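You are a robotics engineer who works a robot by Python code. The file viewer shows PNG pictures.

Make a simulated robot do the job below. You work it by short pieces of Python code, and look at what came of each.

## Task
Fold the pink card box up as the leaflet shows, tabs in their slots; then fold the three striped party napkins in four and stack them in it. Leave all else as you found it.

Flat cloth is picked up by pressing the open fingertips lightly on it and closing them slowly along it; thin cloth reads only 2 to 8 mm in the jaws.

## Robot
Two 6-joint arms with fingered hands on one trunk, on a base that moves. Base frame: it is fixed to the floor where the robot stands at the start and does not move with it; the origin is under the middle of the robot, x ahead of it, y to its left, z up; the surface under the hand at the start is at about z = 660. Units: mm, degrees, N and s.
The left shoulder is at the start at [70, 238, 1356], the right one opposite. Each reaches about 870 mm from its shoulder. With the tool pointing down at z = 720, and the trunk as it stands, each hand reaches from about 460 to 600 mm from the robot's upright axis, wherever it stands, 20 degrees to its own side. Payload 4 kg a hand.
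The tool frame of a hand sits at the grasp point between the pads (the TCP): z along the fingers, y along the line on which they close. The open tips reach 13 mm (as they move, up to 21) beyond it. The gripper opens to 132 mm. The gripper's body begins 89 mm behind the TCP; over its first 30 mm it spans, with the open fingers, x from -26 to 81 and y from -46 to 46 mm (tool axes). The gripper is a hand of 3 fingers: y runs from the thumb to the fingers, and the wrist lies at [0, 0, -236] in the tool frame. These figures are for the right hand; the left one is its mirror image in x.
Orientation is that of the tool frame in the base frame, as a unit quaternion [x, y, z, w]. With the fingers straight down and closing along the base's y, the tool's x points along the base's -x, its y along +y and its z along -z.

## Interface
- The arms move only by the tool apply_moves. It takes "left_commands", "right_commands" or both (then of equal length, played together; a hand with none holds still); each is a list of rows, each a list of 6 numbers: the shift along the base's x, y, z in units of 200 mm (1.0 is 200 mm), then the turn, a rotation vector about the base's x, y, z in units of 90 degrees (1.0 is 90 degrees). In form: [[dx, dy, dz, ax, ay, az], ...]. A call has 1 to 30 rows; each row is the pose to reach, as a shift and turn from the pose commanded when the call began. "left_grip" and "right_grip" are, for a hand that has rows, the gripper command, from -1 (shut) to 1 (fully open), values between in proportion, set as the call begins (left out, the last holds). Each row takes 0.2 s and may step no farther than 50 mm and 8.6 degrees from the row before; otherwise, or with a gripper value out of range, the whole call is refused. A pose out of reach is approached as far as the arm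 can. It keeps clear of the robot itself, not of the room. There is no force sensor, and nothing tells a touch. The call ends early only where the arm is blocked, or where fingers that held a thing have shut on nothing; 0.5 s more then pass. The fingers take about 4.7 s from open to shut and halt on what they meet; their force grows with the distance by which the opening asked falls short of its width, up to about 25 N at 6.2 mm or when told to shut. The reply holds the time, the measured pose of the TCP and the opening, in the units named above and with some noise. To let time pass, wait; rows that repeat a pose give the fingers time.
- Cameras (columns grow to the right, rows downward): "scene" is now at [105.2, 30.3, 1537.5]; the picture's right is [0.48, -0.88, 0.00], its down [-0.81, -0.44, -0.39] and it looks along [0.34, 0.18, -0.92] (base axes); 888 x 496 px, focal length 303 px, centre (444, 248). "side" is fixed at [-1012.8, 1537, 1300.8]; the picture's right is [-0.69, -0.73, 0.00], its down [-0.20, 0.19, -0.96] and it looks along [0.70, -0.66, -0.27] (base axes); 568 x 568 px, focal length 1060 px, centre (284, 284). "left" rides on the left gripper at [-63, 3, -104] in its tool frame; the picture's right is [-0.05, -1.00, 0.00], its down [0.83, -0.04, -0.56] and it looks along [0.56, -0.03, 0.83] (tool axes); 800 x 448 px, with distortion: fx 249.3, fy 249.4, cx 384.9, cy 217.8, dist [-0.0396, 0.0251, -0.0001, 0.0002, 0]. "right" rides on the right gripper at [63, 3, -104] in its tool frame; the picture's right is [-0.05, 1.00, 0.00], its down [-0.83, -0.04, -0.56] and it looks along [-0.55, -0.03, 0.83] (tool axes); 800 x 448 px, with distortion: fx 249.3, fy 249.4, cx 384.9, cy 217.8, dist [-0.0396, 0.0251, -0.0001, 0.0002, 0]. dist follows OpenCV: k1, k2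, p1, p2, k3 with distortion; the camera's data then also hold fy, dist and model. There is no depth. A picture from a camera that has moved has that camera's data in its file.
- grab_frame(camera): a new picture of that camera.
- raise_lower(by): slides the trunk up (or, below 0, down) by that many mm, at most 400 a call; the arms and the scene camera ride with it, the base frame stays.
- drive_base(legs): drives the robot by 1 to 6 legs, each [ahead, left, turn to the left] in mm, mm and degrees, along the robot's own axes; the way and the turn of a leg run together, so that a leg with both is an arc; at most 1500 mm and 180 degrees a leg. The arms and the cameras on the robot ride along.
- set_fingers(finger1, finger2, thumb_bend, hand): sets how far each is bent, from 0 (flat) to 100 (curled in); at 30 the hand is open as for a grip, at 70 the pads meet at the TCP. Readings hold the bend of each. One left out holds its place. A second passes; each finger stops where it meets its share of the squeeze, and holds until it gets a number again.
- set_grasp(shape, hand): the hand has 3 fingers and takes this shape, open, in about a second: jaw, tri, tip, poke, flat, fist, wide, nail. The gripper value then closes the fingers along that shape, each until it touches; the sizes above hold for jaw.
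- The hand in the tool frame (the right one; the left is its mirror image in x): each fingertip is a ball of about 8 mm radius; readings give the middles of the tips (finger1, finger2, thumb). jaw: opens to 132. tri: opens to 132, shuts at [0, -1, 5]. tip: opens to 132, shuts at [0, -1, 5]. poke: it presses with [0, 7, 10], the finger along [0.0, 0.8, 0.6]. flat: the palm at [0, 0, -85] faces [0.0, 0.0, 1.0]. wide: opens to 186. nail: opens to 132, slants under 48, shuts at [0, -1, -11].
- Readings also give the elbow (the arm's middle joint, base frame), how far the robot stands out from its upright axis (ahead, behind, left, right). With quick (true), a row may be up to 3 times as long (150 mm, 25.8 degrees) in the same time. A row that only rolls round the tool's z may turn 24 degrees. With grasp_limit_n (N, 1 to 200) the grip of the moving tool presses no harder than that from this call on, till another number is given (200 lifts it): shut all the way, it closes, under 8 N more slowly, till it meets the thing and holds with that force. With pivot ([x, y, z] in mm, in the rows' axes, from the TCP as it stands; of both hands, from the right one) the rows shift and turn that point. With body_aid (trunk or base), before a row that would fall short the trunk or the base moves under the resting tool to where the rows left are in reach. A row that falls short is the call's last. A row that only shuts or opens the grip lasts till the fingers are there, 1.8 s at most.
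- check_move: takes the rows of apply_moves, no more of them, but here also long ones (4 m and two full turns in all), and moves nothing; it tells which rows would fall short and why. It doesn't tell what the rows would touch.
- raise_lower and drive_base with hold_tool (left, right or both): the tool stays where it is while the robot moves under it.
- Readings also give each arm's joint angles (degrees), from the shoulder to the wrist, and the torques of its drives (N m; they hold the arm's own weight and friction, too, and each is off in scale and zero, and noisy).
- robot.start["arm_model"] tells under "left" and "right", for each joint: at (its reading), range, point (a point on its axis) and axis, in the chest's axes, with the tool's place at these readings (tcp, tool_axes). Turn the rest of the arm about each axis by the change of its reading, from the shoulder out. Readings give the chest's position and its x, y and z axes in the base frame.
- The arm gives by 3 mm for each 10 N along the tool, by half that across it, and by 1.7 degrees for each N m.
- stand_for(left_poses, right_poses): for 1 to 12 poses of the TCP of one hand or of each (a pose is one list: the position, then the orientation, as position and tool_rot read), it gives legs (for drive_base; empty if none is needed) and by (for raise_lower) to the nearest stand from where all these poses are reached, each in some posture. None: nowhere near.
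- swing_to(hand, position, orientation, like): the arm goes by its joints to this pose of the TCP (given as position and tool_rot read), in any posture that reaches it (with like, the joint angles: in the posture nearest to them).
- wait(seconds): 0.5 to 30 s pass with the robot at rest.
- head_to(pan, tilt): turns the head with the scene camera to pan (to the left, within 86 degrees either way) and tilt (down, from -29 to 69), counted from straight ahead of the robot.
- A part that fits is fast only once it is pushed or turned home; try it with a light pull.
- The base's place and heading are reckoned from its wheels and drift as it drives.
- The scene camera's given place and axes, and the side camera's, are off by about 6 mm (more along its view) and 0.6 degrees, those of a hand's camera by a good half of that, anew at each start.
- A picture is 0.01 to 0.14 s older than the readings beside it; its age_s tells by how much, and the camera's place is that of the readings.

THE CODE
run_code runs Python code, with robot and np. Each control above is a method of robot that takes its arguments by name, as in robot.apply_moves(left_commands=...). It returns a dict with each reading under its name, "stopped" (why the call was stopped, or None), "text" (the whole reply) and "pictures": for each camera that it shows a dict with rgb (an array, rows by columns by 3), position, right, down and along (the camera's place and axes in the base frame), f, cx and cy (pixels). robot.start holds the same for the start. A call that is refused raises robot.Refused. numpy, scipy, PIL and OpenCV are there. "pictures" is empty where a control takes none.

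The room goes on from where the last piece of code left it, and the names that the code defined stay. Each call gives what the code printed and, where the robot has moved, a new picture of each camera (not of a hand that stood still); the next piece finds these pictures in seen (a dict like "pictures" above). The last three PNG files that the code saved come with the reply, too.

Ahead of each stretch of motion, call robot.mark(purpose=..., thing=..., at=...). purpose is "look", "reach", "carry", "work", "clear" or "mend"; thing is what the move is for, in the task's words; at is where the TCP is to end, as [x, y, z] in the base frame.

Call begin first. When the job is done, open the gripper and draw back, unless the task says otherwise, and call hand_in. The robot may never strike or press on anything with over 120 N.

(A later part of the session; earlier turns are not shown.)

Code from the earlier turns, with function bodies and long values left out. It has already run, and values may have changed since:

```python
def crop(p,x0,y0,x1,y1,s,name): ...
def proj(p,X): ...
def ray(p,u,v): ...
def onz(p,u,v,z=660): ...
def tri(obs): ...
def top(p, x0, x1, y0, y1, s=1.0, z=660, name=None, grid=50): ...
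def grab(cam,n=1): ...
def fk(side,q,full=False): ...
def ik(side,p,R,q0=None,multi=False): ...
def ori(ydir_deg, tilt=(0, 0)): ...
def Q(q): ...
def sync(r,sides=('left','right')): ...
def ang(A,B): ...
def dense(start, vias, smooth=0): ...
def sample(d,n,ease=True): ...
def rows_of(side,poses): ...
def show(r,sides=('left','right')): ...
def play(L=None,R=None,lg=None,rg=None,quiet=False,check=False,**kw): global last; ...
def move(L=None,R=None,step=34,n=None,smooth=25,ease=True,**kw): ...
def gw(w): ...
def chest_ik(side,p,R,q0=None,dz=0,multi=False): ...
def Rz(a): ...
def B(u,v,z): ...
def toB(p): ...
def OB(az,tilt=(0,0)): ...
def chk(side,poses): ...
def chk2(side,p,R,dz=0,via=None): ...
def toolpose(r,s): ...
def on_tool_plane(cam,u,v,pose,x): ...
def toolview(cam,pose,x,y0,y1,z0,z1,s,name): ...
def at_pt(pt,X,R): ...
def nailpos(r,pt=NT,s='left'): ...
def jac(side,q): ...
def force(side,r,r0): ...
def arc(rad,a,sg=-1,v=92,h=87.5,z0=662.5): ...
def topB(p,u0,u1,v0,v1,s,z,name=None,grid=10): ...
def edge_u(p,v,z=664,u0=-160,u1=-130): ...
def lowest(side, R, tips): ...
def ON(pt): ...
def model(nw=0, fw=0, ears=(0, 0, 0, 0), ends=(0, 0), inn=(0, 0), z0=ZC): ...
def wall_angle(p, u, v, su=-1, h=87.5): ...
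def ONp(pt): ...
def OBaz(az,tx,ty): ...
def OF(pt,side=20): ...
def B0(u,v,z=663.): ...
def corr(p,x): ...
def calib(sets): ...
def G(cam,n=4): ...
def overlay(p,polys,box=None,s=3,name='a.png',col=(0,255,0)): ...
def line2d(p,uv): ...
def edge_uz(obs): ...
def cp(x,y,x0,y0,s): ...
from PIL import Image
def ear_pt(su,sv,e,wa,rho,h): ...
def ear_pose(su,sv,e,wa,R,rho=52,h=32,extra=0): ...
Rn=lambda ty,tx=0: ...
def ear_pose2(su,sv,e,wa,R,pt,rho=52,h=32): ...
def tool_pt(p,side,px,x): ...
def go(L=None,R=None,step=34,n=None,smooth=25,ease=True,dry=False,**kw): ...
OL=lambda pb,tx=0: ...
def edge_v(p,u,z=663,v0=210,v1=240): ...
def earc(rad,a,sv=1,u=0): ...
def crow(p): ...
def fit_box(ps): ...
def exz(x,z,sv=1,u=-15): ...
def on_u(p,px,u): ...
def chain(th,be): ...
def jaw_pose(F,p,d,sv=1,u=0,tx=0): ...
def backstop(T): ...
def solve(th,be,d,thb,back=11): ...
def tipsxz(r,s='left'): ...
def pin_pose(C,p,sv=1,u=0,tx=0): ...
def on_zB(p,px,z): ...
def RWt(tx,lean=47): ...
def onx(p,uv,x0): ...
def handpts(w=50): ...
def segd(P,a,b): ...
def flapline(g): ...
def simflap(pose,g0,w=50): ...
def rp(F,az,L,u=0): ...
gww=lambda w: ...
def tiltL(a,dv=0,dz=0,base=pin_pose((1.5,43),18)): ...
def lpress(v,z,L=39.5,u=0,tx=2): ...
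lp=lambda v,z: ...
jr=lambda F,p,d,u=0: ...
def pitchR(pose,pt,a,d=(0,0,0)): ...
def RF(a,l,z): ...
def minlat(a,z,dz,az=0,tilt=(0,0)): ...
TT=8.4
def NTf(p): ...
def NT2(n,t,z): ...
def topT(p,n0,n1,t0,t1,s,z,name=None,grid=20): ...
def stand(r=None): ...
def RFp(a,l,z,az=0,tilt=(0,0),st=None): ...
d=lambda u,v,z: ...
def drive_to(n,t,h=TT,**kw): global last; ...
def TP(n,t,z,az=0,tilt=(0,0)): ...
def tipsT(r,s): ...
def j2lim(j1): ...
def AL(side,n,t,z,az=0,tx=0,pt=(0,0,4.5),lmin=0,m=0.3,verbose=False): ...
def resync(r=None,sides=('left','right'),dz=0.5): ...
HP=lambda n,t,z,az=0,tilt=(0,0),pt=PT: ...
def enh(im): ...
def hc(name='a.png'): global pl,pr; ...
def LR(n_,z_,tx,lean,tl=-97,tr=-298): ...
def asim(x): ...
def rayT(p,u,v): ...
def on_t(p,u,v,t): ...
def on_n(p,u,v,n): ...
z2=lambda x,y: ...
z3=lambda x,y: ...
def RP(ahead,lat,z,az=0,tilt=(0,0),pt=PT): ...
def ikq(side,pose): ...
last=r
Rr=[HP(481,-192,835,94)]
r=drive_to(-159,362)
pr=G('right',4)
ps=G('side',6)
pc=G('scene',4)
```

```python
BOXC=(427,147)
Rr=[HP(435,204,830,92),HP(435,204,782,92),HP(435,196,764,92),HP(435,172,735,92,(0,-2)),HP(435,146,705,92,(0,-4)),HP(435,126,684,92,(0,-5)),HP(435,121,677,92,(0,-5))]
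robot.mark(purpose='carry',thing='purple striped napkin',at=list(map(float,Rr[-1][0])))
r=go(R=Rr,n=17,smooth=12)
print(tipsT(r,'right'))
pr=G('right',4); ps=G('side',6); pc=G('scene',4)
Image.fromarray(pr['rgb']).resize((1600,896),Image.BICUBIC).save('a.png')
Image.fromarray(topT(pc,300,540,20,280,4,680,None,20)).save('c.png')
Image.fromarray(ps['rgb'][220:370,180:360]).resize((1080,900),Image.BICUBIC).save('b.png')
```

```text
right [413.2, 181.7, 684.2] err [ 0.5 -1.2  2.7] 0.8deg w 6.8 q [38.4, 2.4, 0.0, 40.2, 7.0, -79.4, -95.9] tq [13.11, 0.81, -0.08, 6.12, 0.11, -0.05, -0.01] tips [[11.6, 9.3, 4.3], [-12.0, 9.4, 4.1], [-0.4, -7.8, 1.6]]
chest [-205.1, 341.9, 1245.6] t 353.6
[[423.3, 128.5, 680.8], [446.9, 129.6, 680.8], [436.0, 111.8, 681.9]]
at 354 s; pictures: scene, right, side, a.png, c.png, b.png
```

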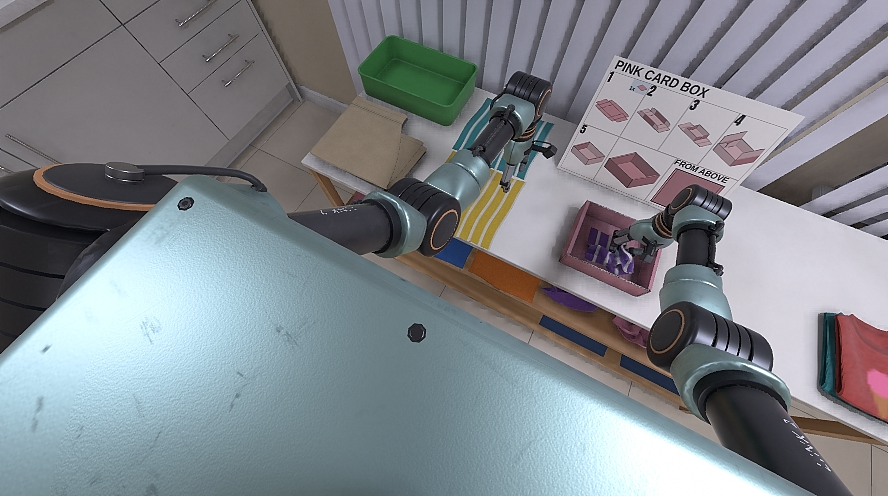

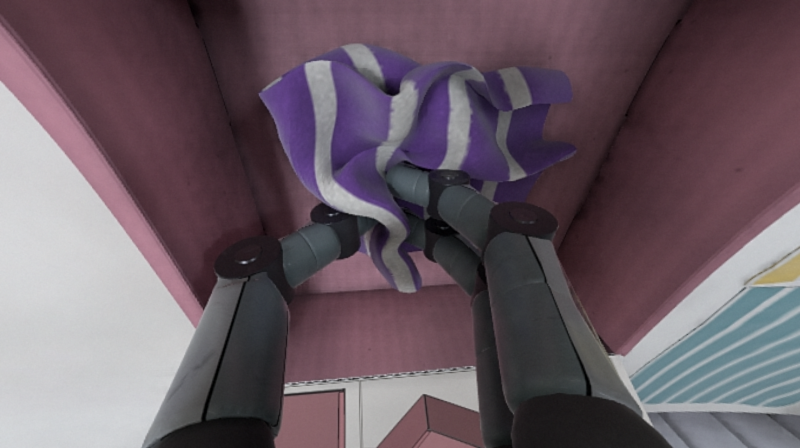

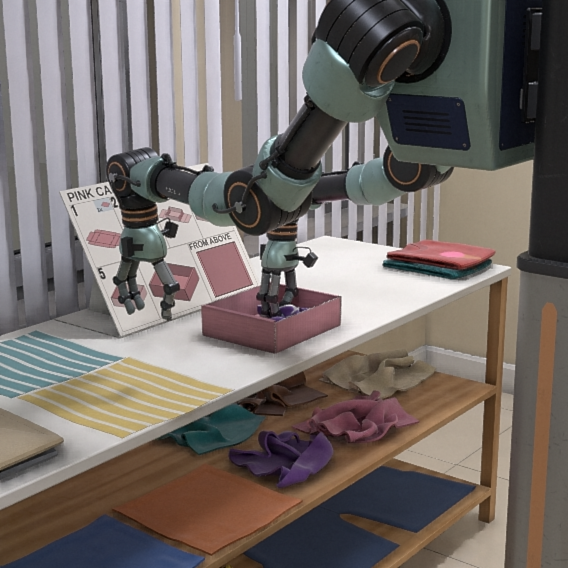

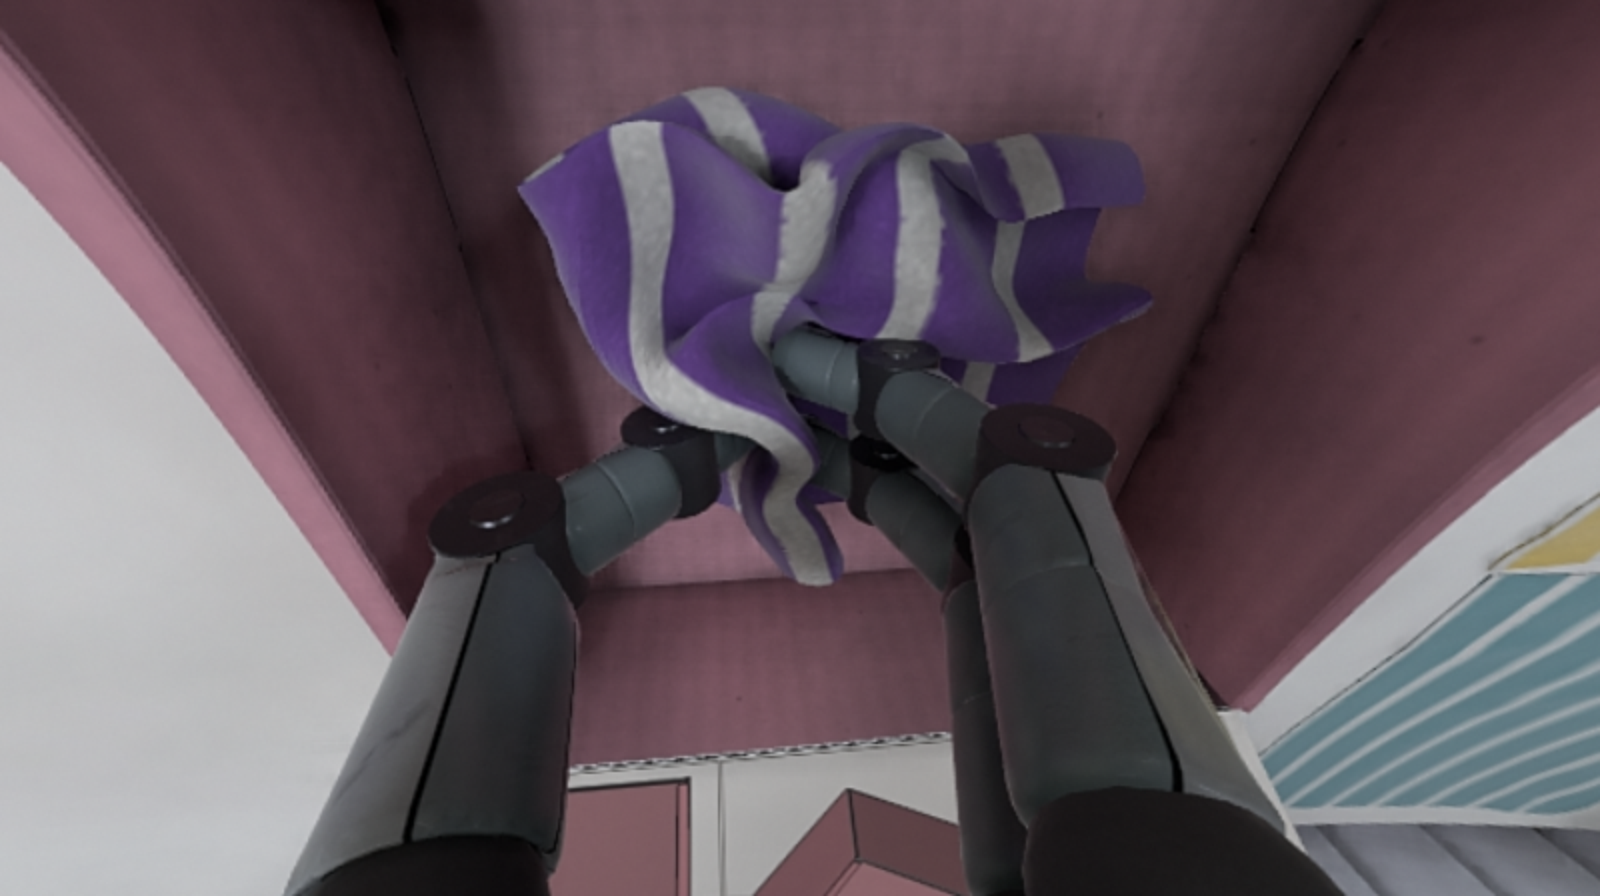

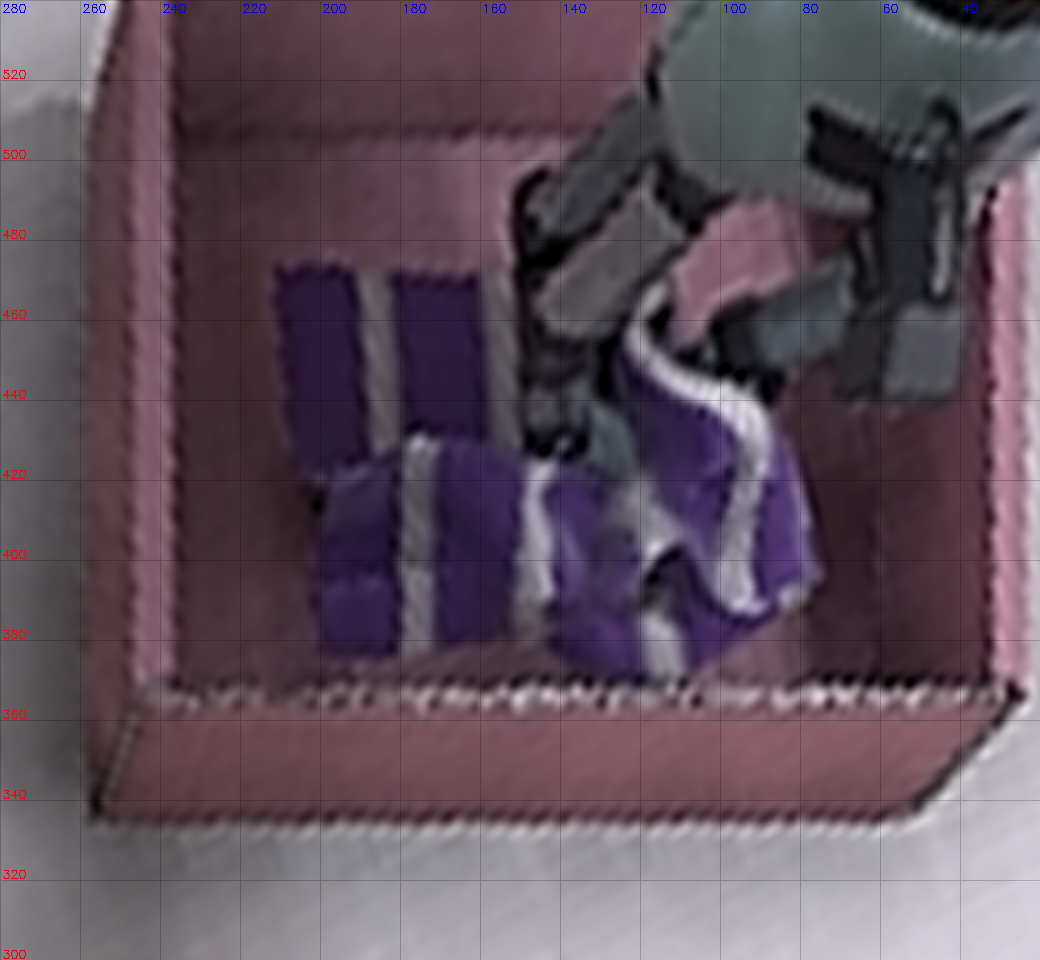

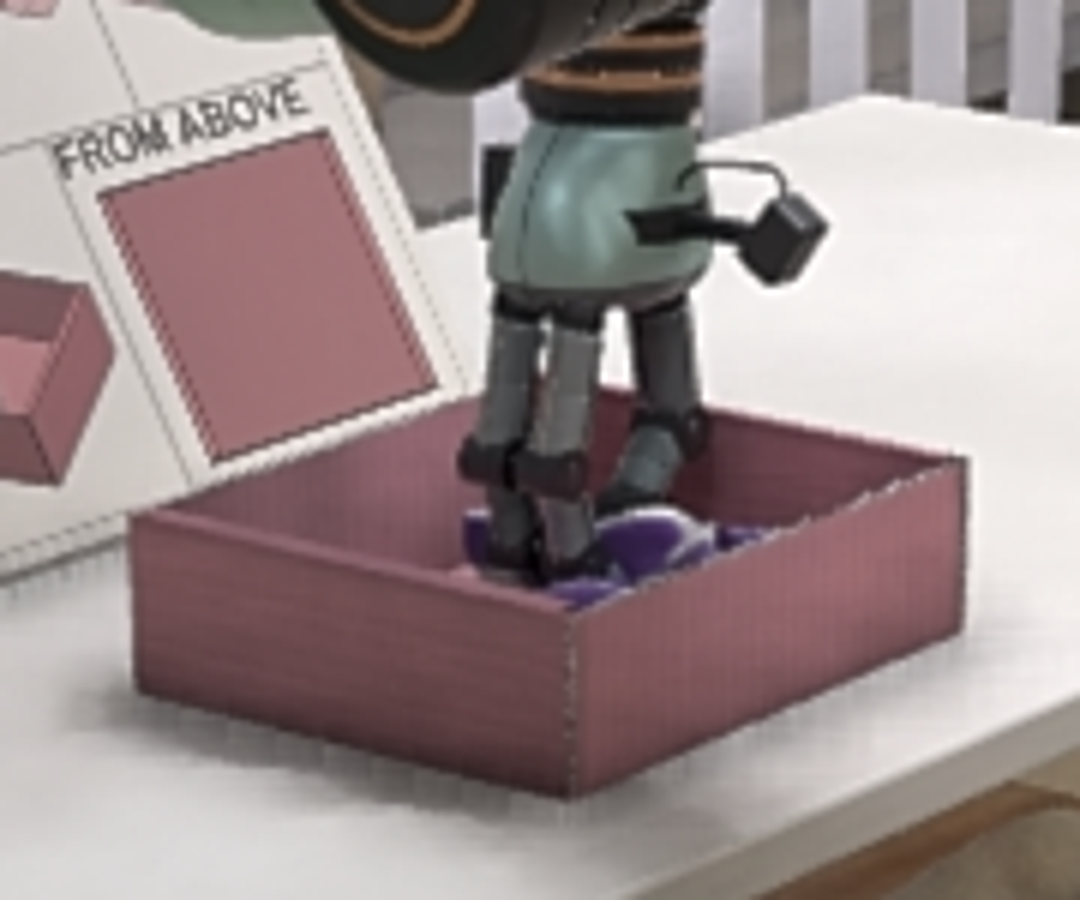

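```python
W=[(122,678,-4.5),(124,680,-4),(126,683,-3.5),(128,688,-3),(130,696,-2.5),(132,708,-2),(135,724,-1.5),(138,742,-1),(141,757,-0.5),(143,766,0),(144,769,0)]
Rr=[HP(435,t_,z_,92,(0,l_)) for t_,z_,l_ in W]
robot.mark(purpose='clear',thing='purple striped napkin',at=list(map(float,Rr[-1][0])))
r=play(R=Rr,rg=gww(60))
pr=G('right',4); ps=G('side',6); pc=G('scene',6)
Image.fromarray(pr['rgb'][0:260,180:600]).resize((1680,1040),Image.BICUBIC).save('a.png')
Image.fromarray(topT(pc,300,540,20,280,4,675,None,20)).save('c.png')
Image.fromarray(topT(pr,300,540,20,280,4,675,None,20)).save('b.png')
```

```text
right [409.8, 204.8, 776.0] err [ 0.5 -1.2  2.5] 0.9deg w 59.4 q [35.1, -2.1, 0.0, 62.8, -1.4, -98.5, -92.0] tq [12.93, -1.0, 0.15, 5.96, -0.06, -0.11, -0.05] tips [[12.0, 38.4, 5.6], [-12.0, 37.5, 5.0], [-0.1, -38.8, 4.3]]
chest [-205.0, 342.0, 1245.6] t 356.1
at 356 s; pictures: scene, right, side, a.png, c.png, b.png
```

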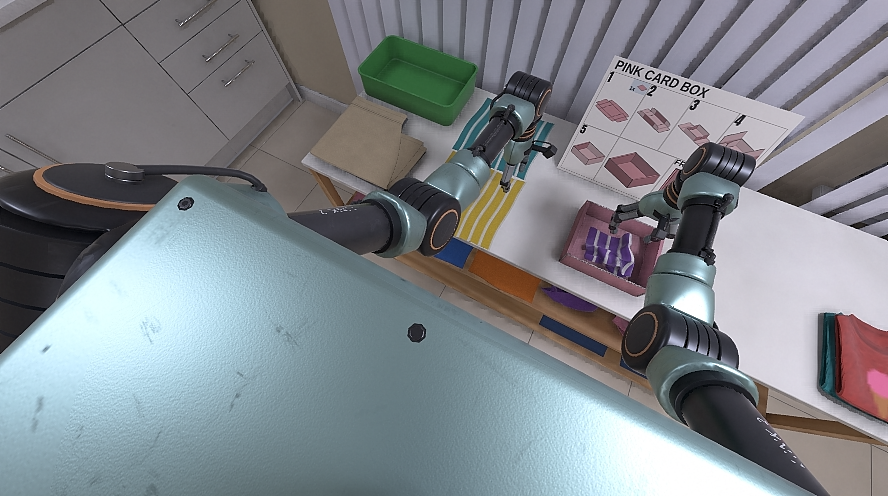

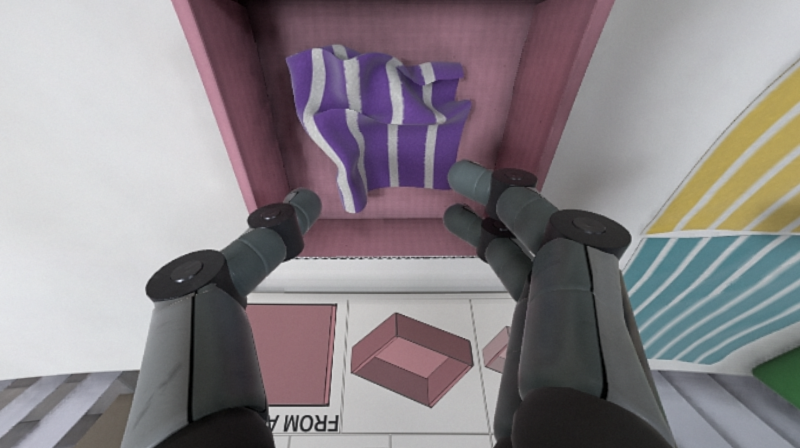

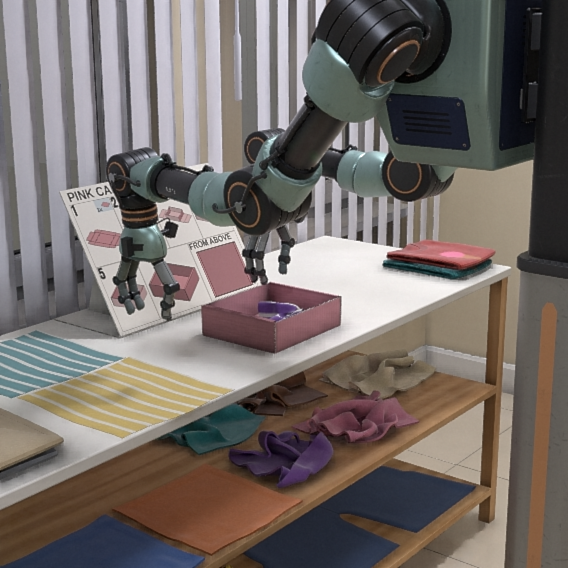

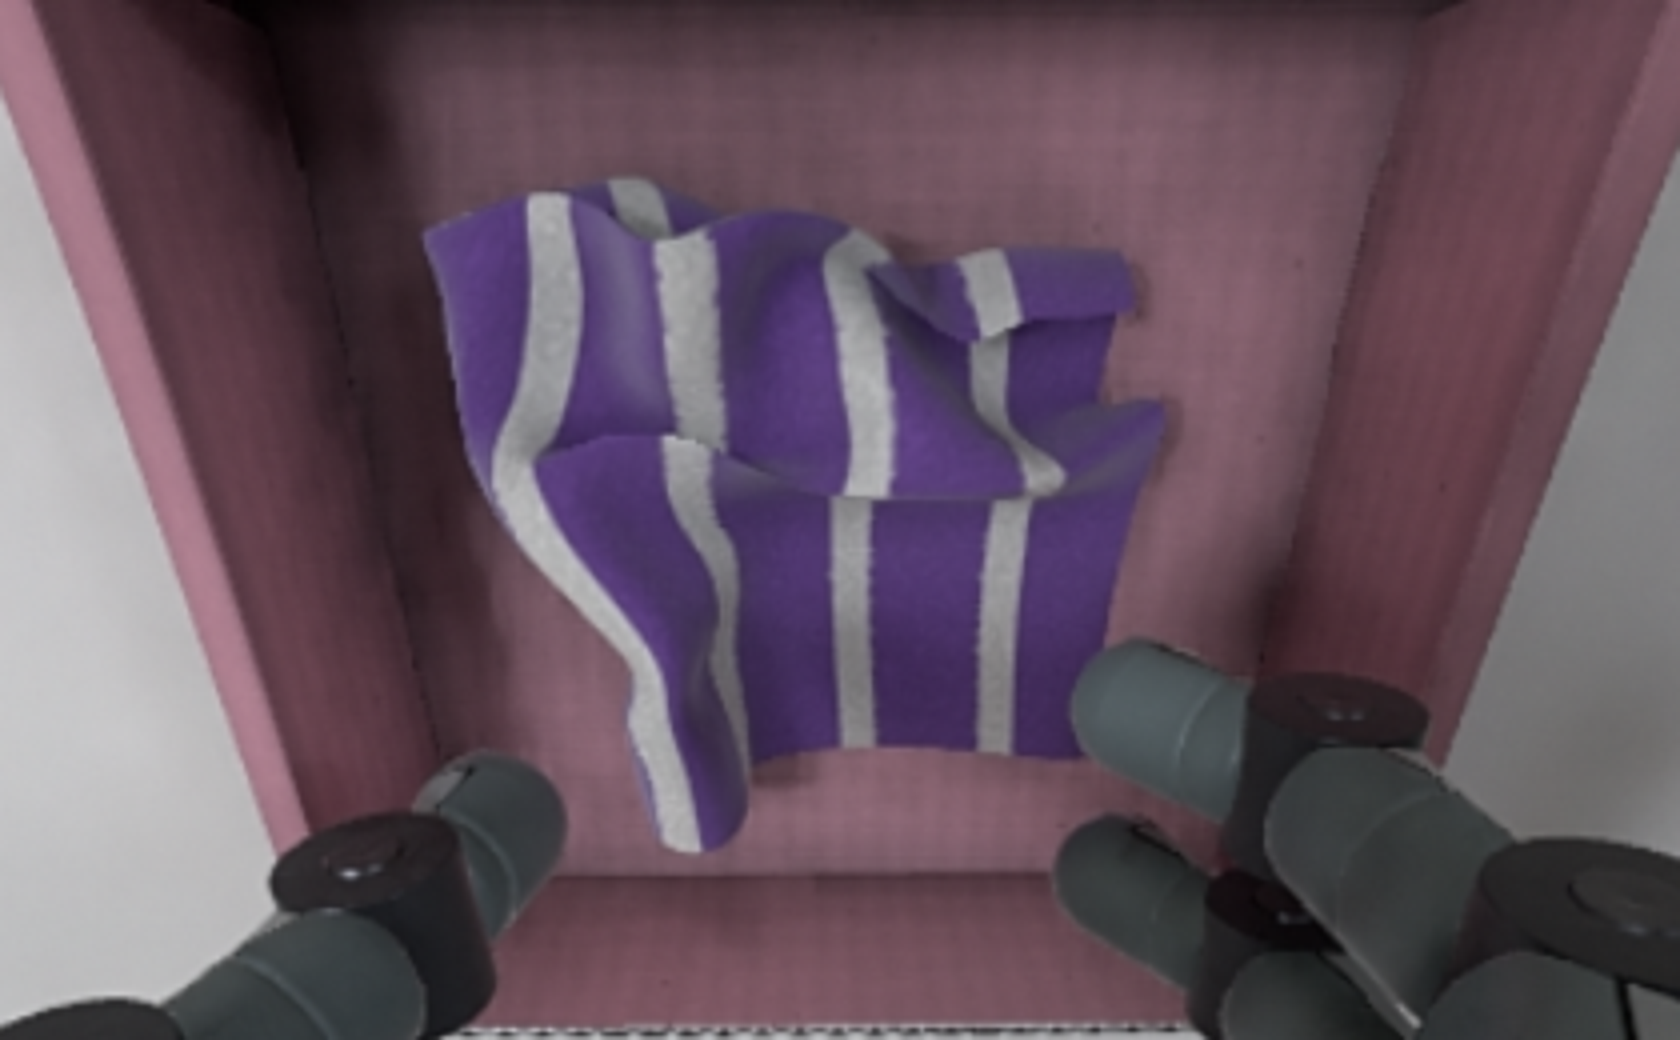

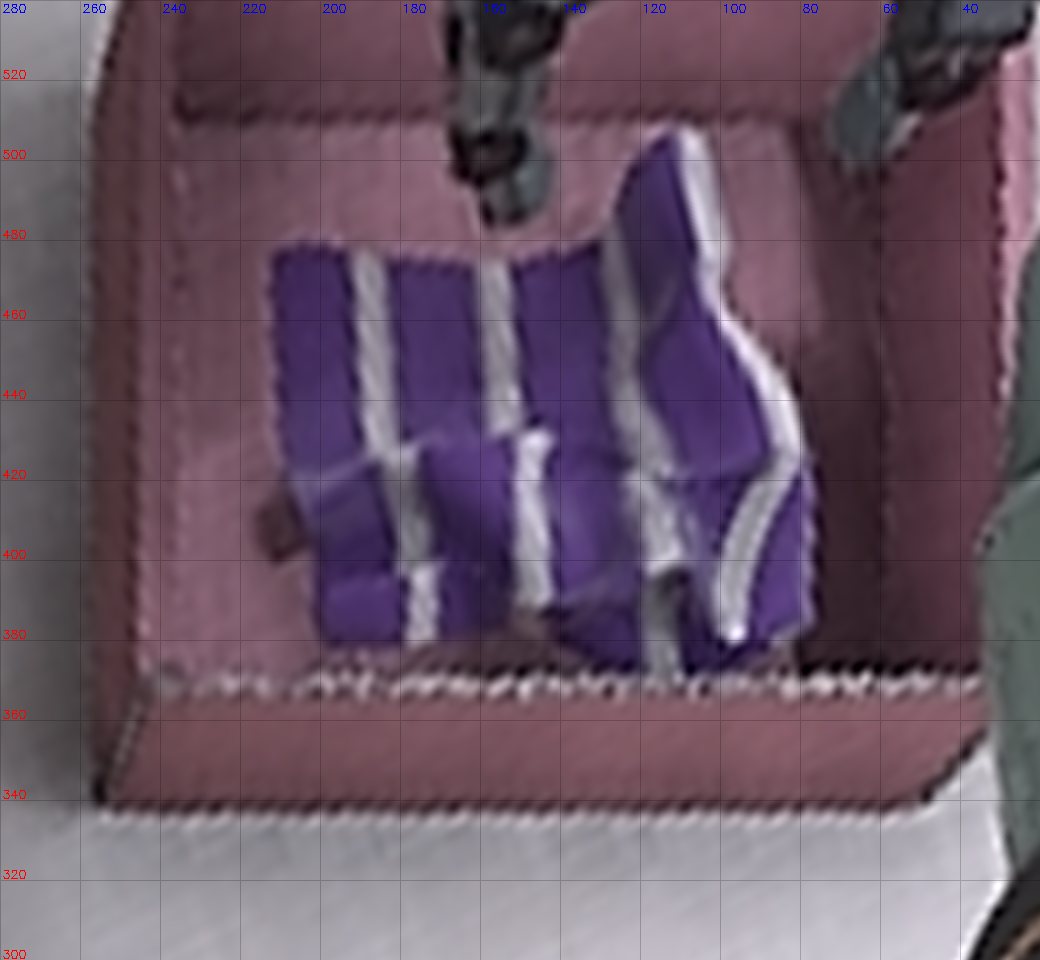

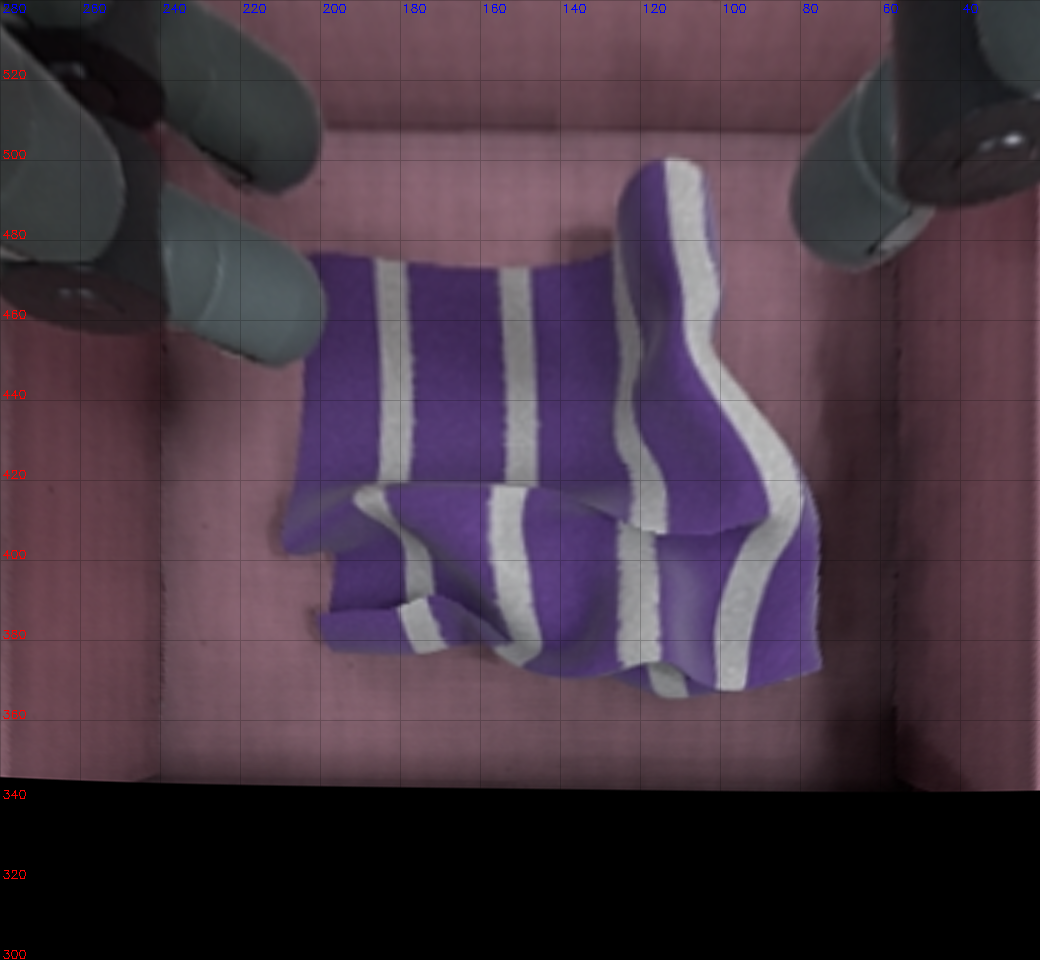

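```python
def SP(pn,pt_,z,az,w,tilt=(0,0)):
    # pose whose two fingertips' middle stands at (pn,pt_,z) at opening w
    return HP(pn,pt_,z,az,tilt,pt=np.array([0,w/2+8,4.5]))
r0=last
Rr=[SP(452,184,730,90,16),SP(454,186,690,90,16),SP(454,186,672.5,90,16)]
robot.mark(purpose='mend',thing='purple striped napkin: smooth the folds flat',at=list(map(float,Rr[-1][0])))
r=go(R=Rr,n=12,smooth=10,rg=gww(16),grasp_limit_n=200)
print(tipsT(r,'right'), force('right',r,r0))
pr=G('right',4)
Image.fromarray(pr['rgb']).resize((1600,896),Image.BICUBIC).save('a.png')
```

```text
right [426.4, 234.4, 680.0] err [ 2.1 -0.1  3. ] 0.9deg w 17.0 q [52.2, -4.1, 0.0, 13.8, -2.5, -66.7, -86.9] tq [14.35, -0.2, 0.03, 4.75, -0.01, 0.13, -0.06] tips [[12.3, 14.7, 5.4], [-12.3, 16.2, 5.1], [0.7, -16.3, 3.9]]
chest [-205.6, 342.3, 1245.7] t 358.9
[[443.6, 184.2, 674.8], [468.2, 185.9, 674.8], [455.4, 153.3, 676.1]] [ 1.6  1.1 -2.9]
at 359 s; pictures: scene, right, side, a.png
```

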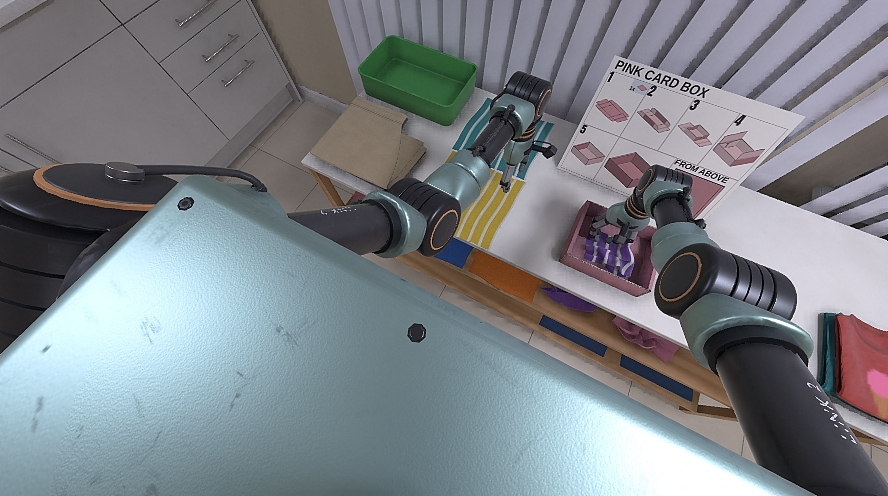

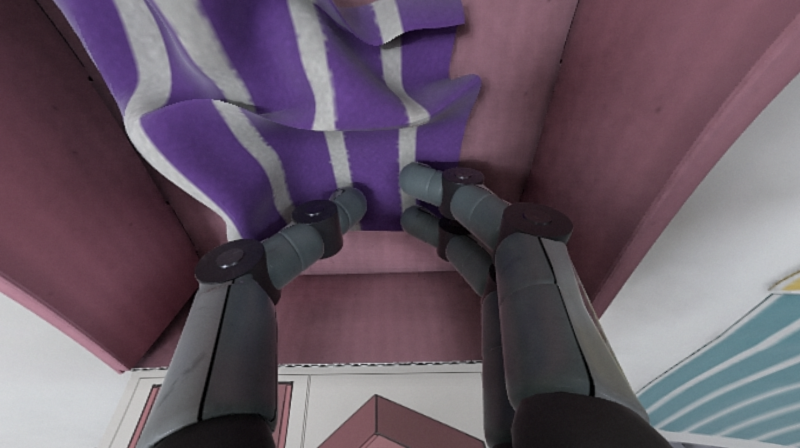

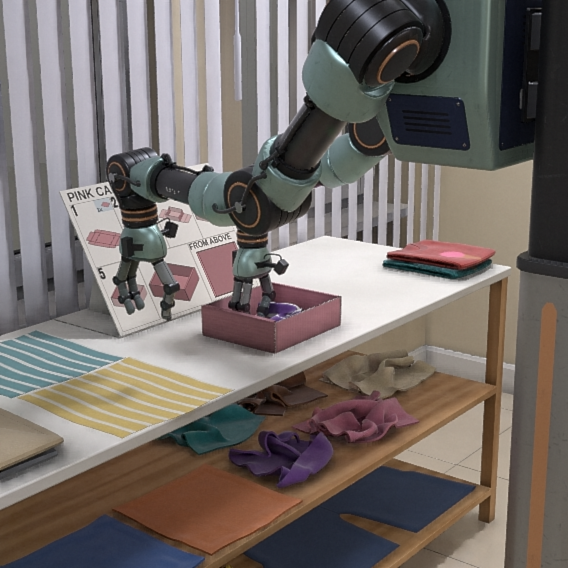

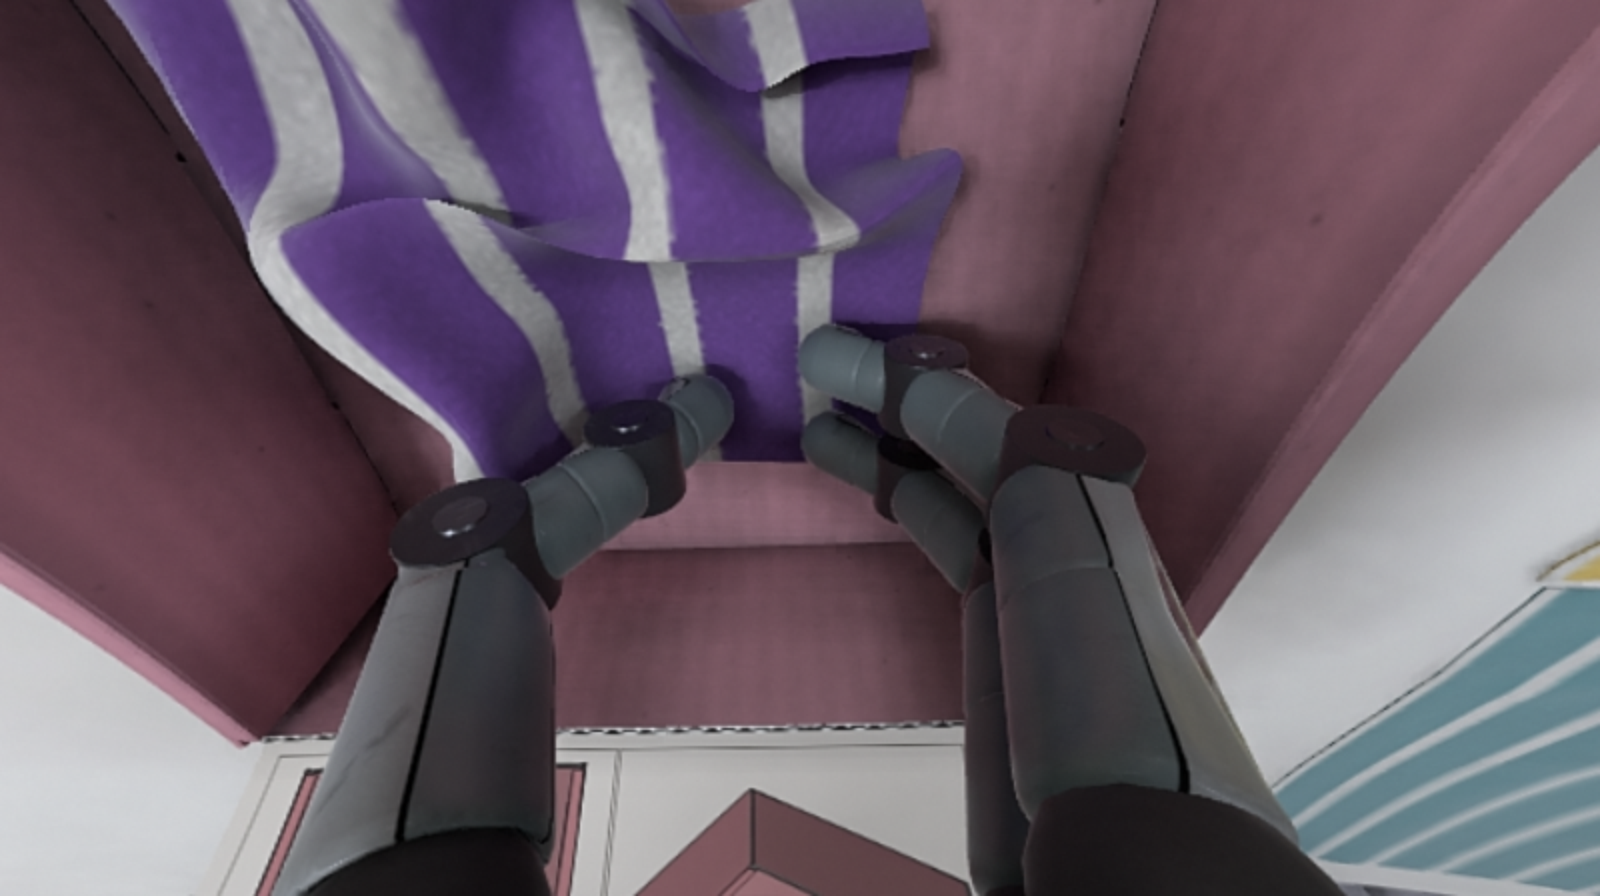

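```python
r1=last
def stroke(pn,pt_,z,az,w0,w1,tilt=(0,0),v=28.,dz_end=0):
    n=int(np.ceil((w1-w0)/v/0.2)); 
    return [SP(pn,pt_,z+dz_end*(i+1)/n,az,min(w1,w0+v*0.2*(i+1)),tilt) for i in range(n)]
Rr=stroke(453,186,670.5,90,16,92,(-2,0))
play(R=Rr,check=True)
robot.mark(purpose='mend',thing='purple striped napkin: smooth the folds flat',at=list(map(float,Rr[-1][0])))
r=play(R=Rr,rg=gww(92))
print(tipsT(r,'right'), force('right',r,r1))
pr=G('right',4); pc=G('scene',6)
Image.fromarray(pr['rgb']).resize((1600,896),Image.BICUBIC).save('a.png')
Image.fromarray(topT(pc,300,540,20,280,4,675,None,20)).save('c.png')
```

```text
every row is in reach
right fingertips at the last pose, as now bent (base frame): [[415.0, 209.0, 672.0], [439.0, 214.0, 673.0], [432.0, 179.0, 674.0]]
right [429.4, 196.8, 678.4] err [0.7 0.1 3.4] 0.8deg w 92.6 q [42.6, -0.8, 0.0, 31.8, -0.6, -72.8, -90.4] tq [13.47, 0.6, -0.13, 5.13, -0.13, -0.08, -0.03] tips [[12.0, 54.0, 5.2], [-11.6, 54.2, 5.2], [-0.2, -56.8, 4.0]]
chest [-205.3, 342.2, 1245.6] t 362.2
[[441.3, 185.9, 673.0], [464.9, 186.3, 673.6], [454.3, 75.2, 674.3]] [0.4 1.  0.5]
at 362 s; pictures: scene, right, side, a.png, c.png
```

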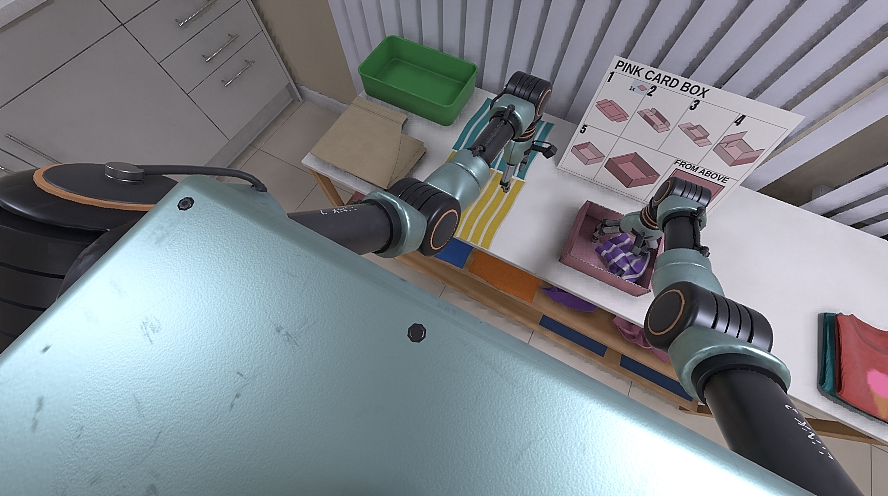

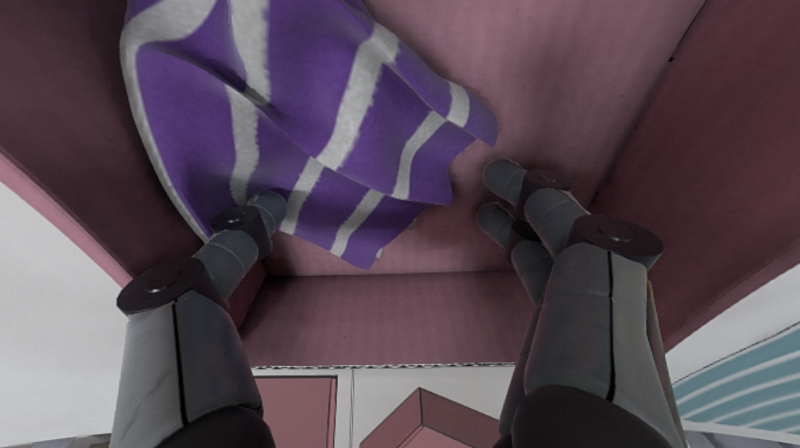

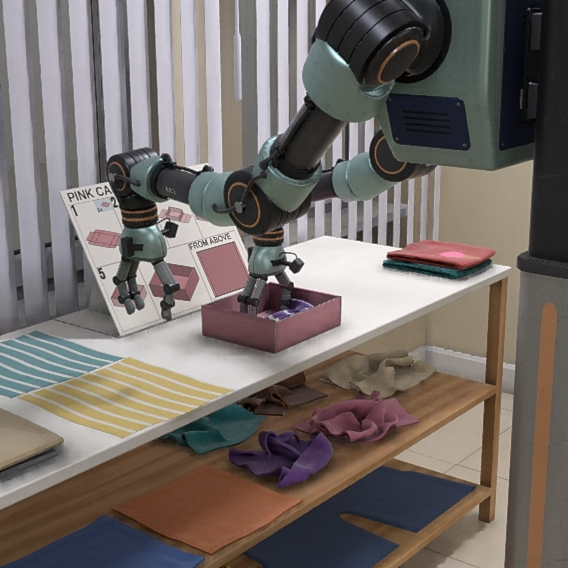

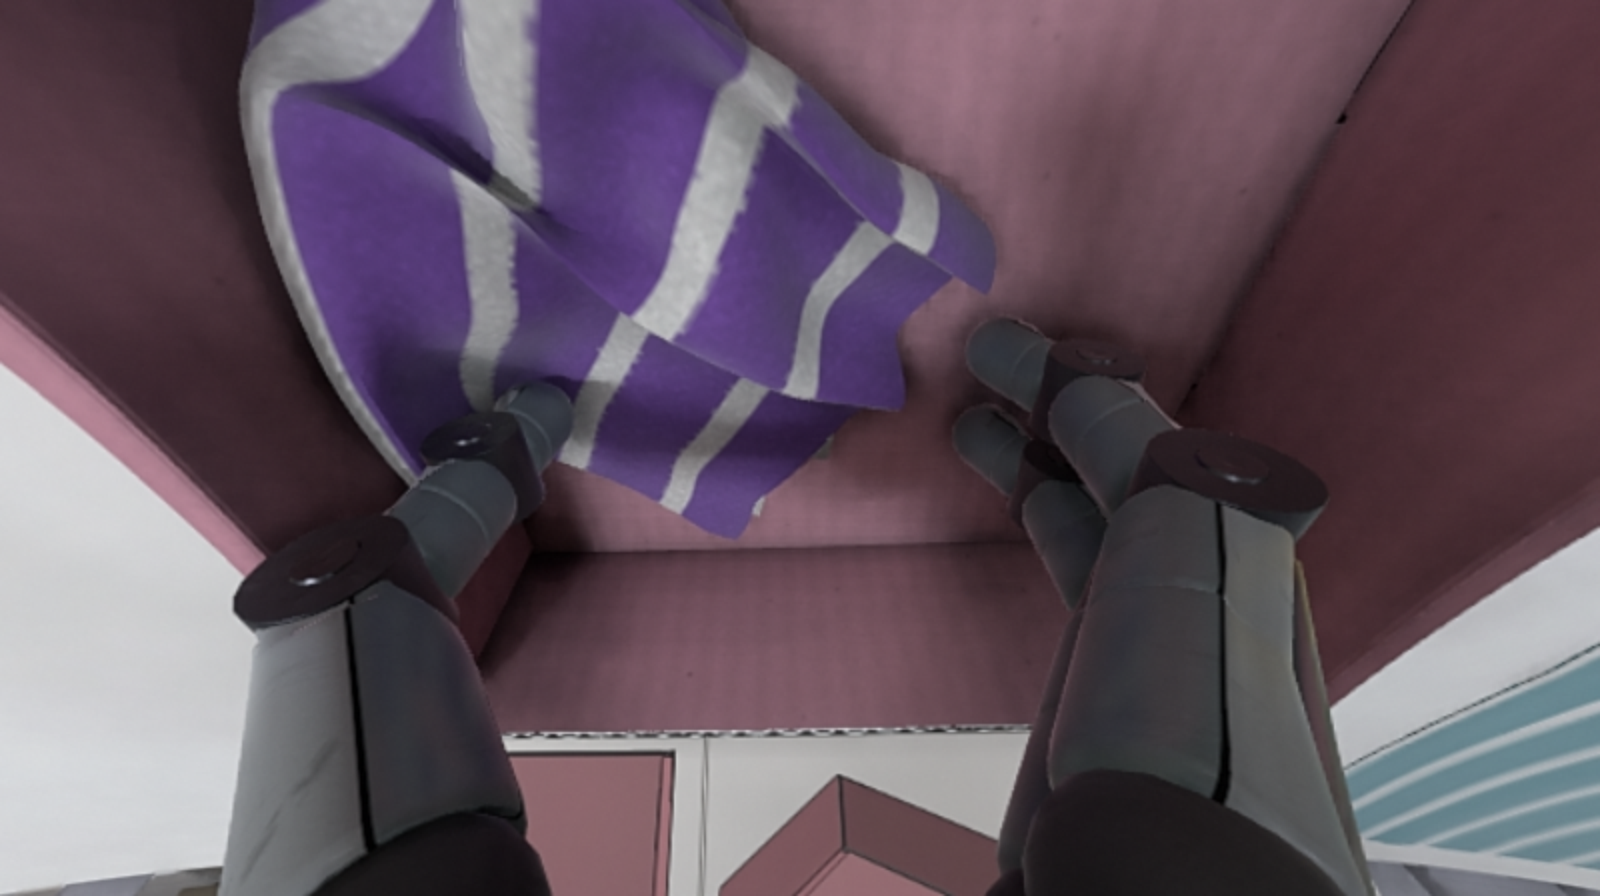

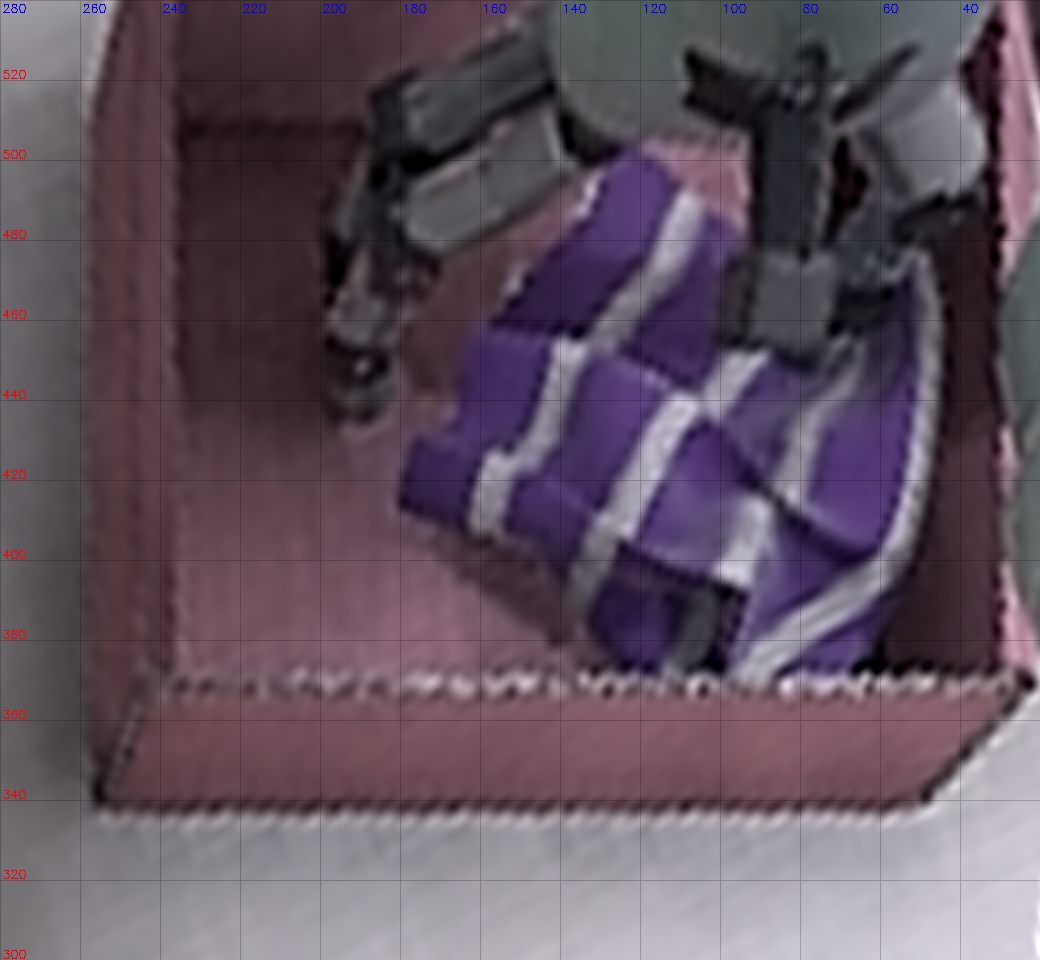

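```python
Rr=[HP(452,135,700,90,(-2,0)),HP(448,142,742,75),HP(443,150,752,20),HP(440,152,745,-29)]
robot.mark(purpose='mend',thing='purple striped napkin: take it out to refold',at=list(map(float,Rr[-1][0])))
r=go(R=Rr,n=20,smooth=12,rg=gww(44))
pr=G('right',6); pc=G('scene',6); ps=G('side',6)
Image.fromarray(pr['rgb'][0:330,130:650]).resize((1560,990),Image.BICUBIC).save('a.png')
Image.fromarray(topT(pr,320,540,20,280,4,675,None,20)).save('b.png')
Image.fromarray(topT(pc,320,540,20,280,4,675,None,20)).save('c.png')
print(Rz(-TT)@pr['position'],Rz(-TT)@pc['position'])
```

```text
right [413.1, 213.9, 752.1] err [ 0.  -0.7  2.6] 0.6deg w 43.2 q [35.1, -2.9, 0.0, 58.4, -1.9, -93.0, 29.6] tq [14.06, -0.52, 0.13, 5.85, -0.09, 0.12, -0.02] tips [[12.2, 29.8, 4.7], [-11.9, 30.3, 5.2], [-0.3, -30.7, 4.6]]
chest [-205.1, 342.0, 1245.6] t 366.7
[473.59688151 204.10510484 855.8       ] [ -48.14601886  395.09028606 1429.03198915]
at 367 s; pictures: scene, right, side, a.png, b.png, c.png
```

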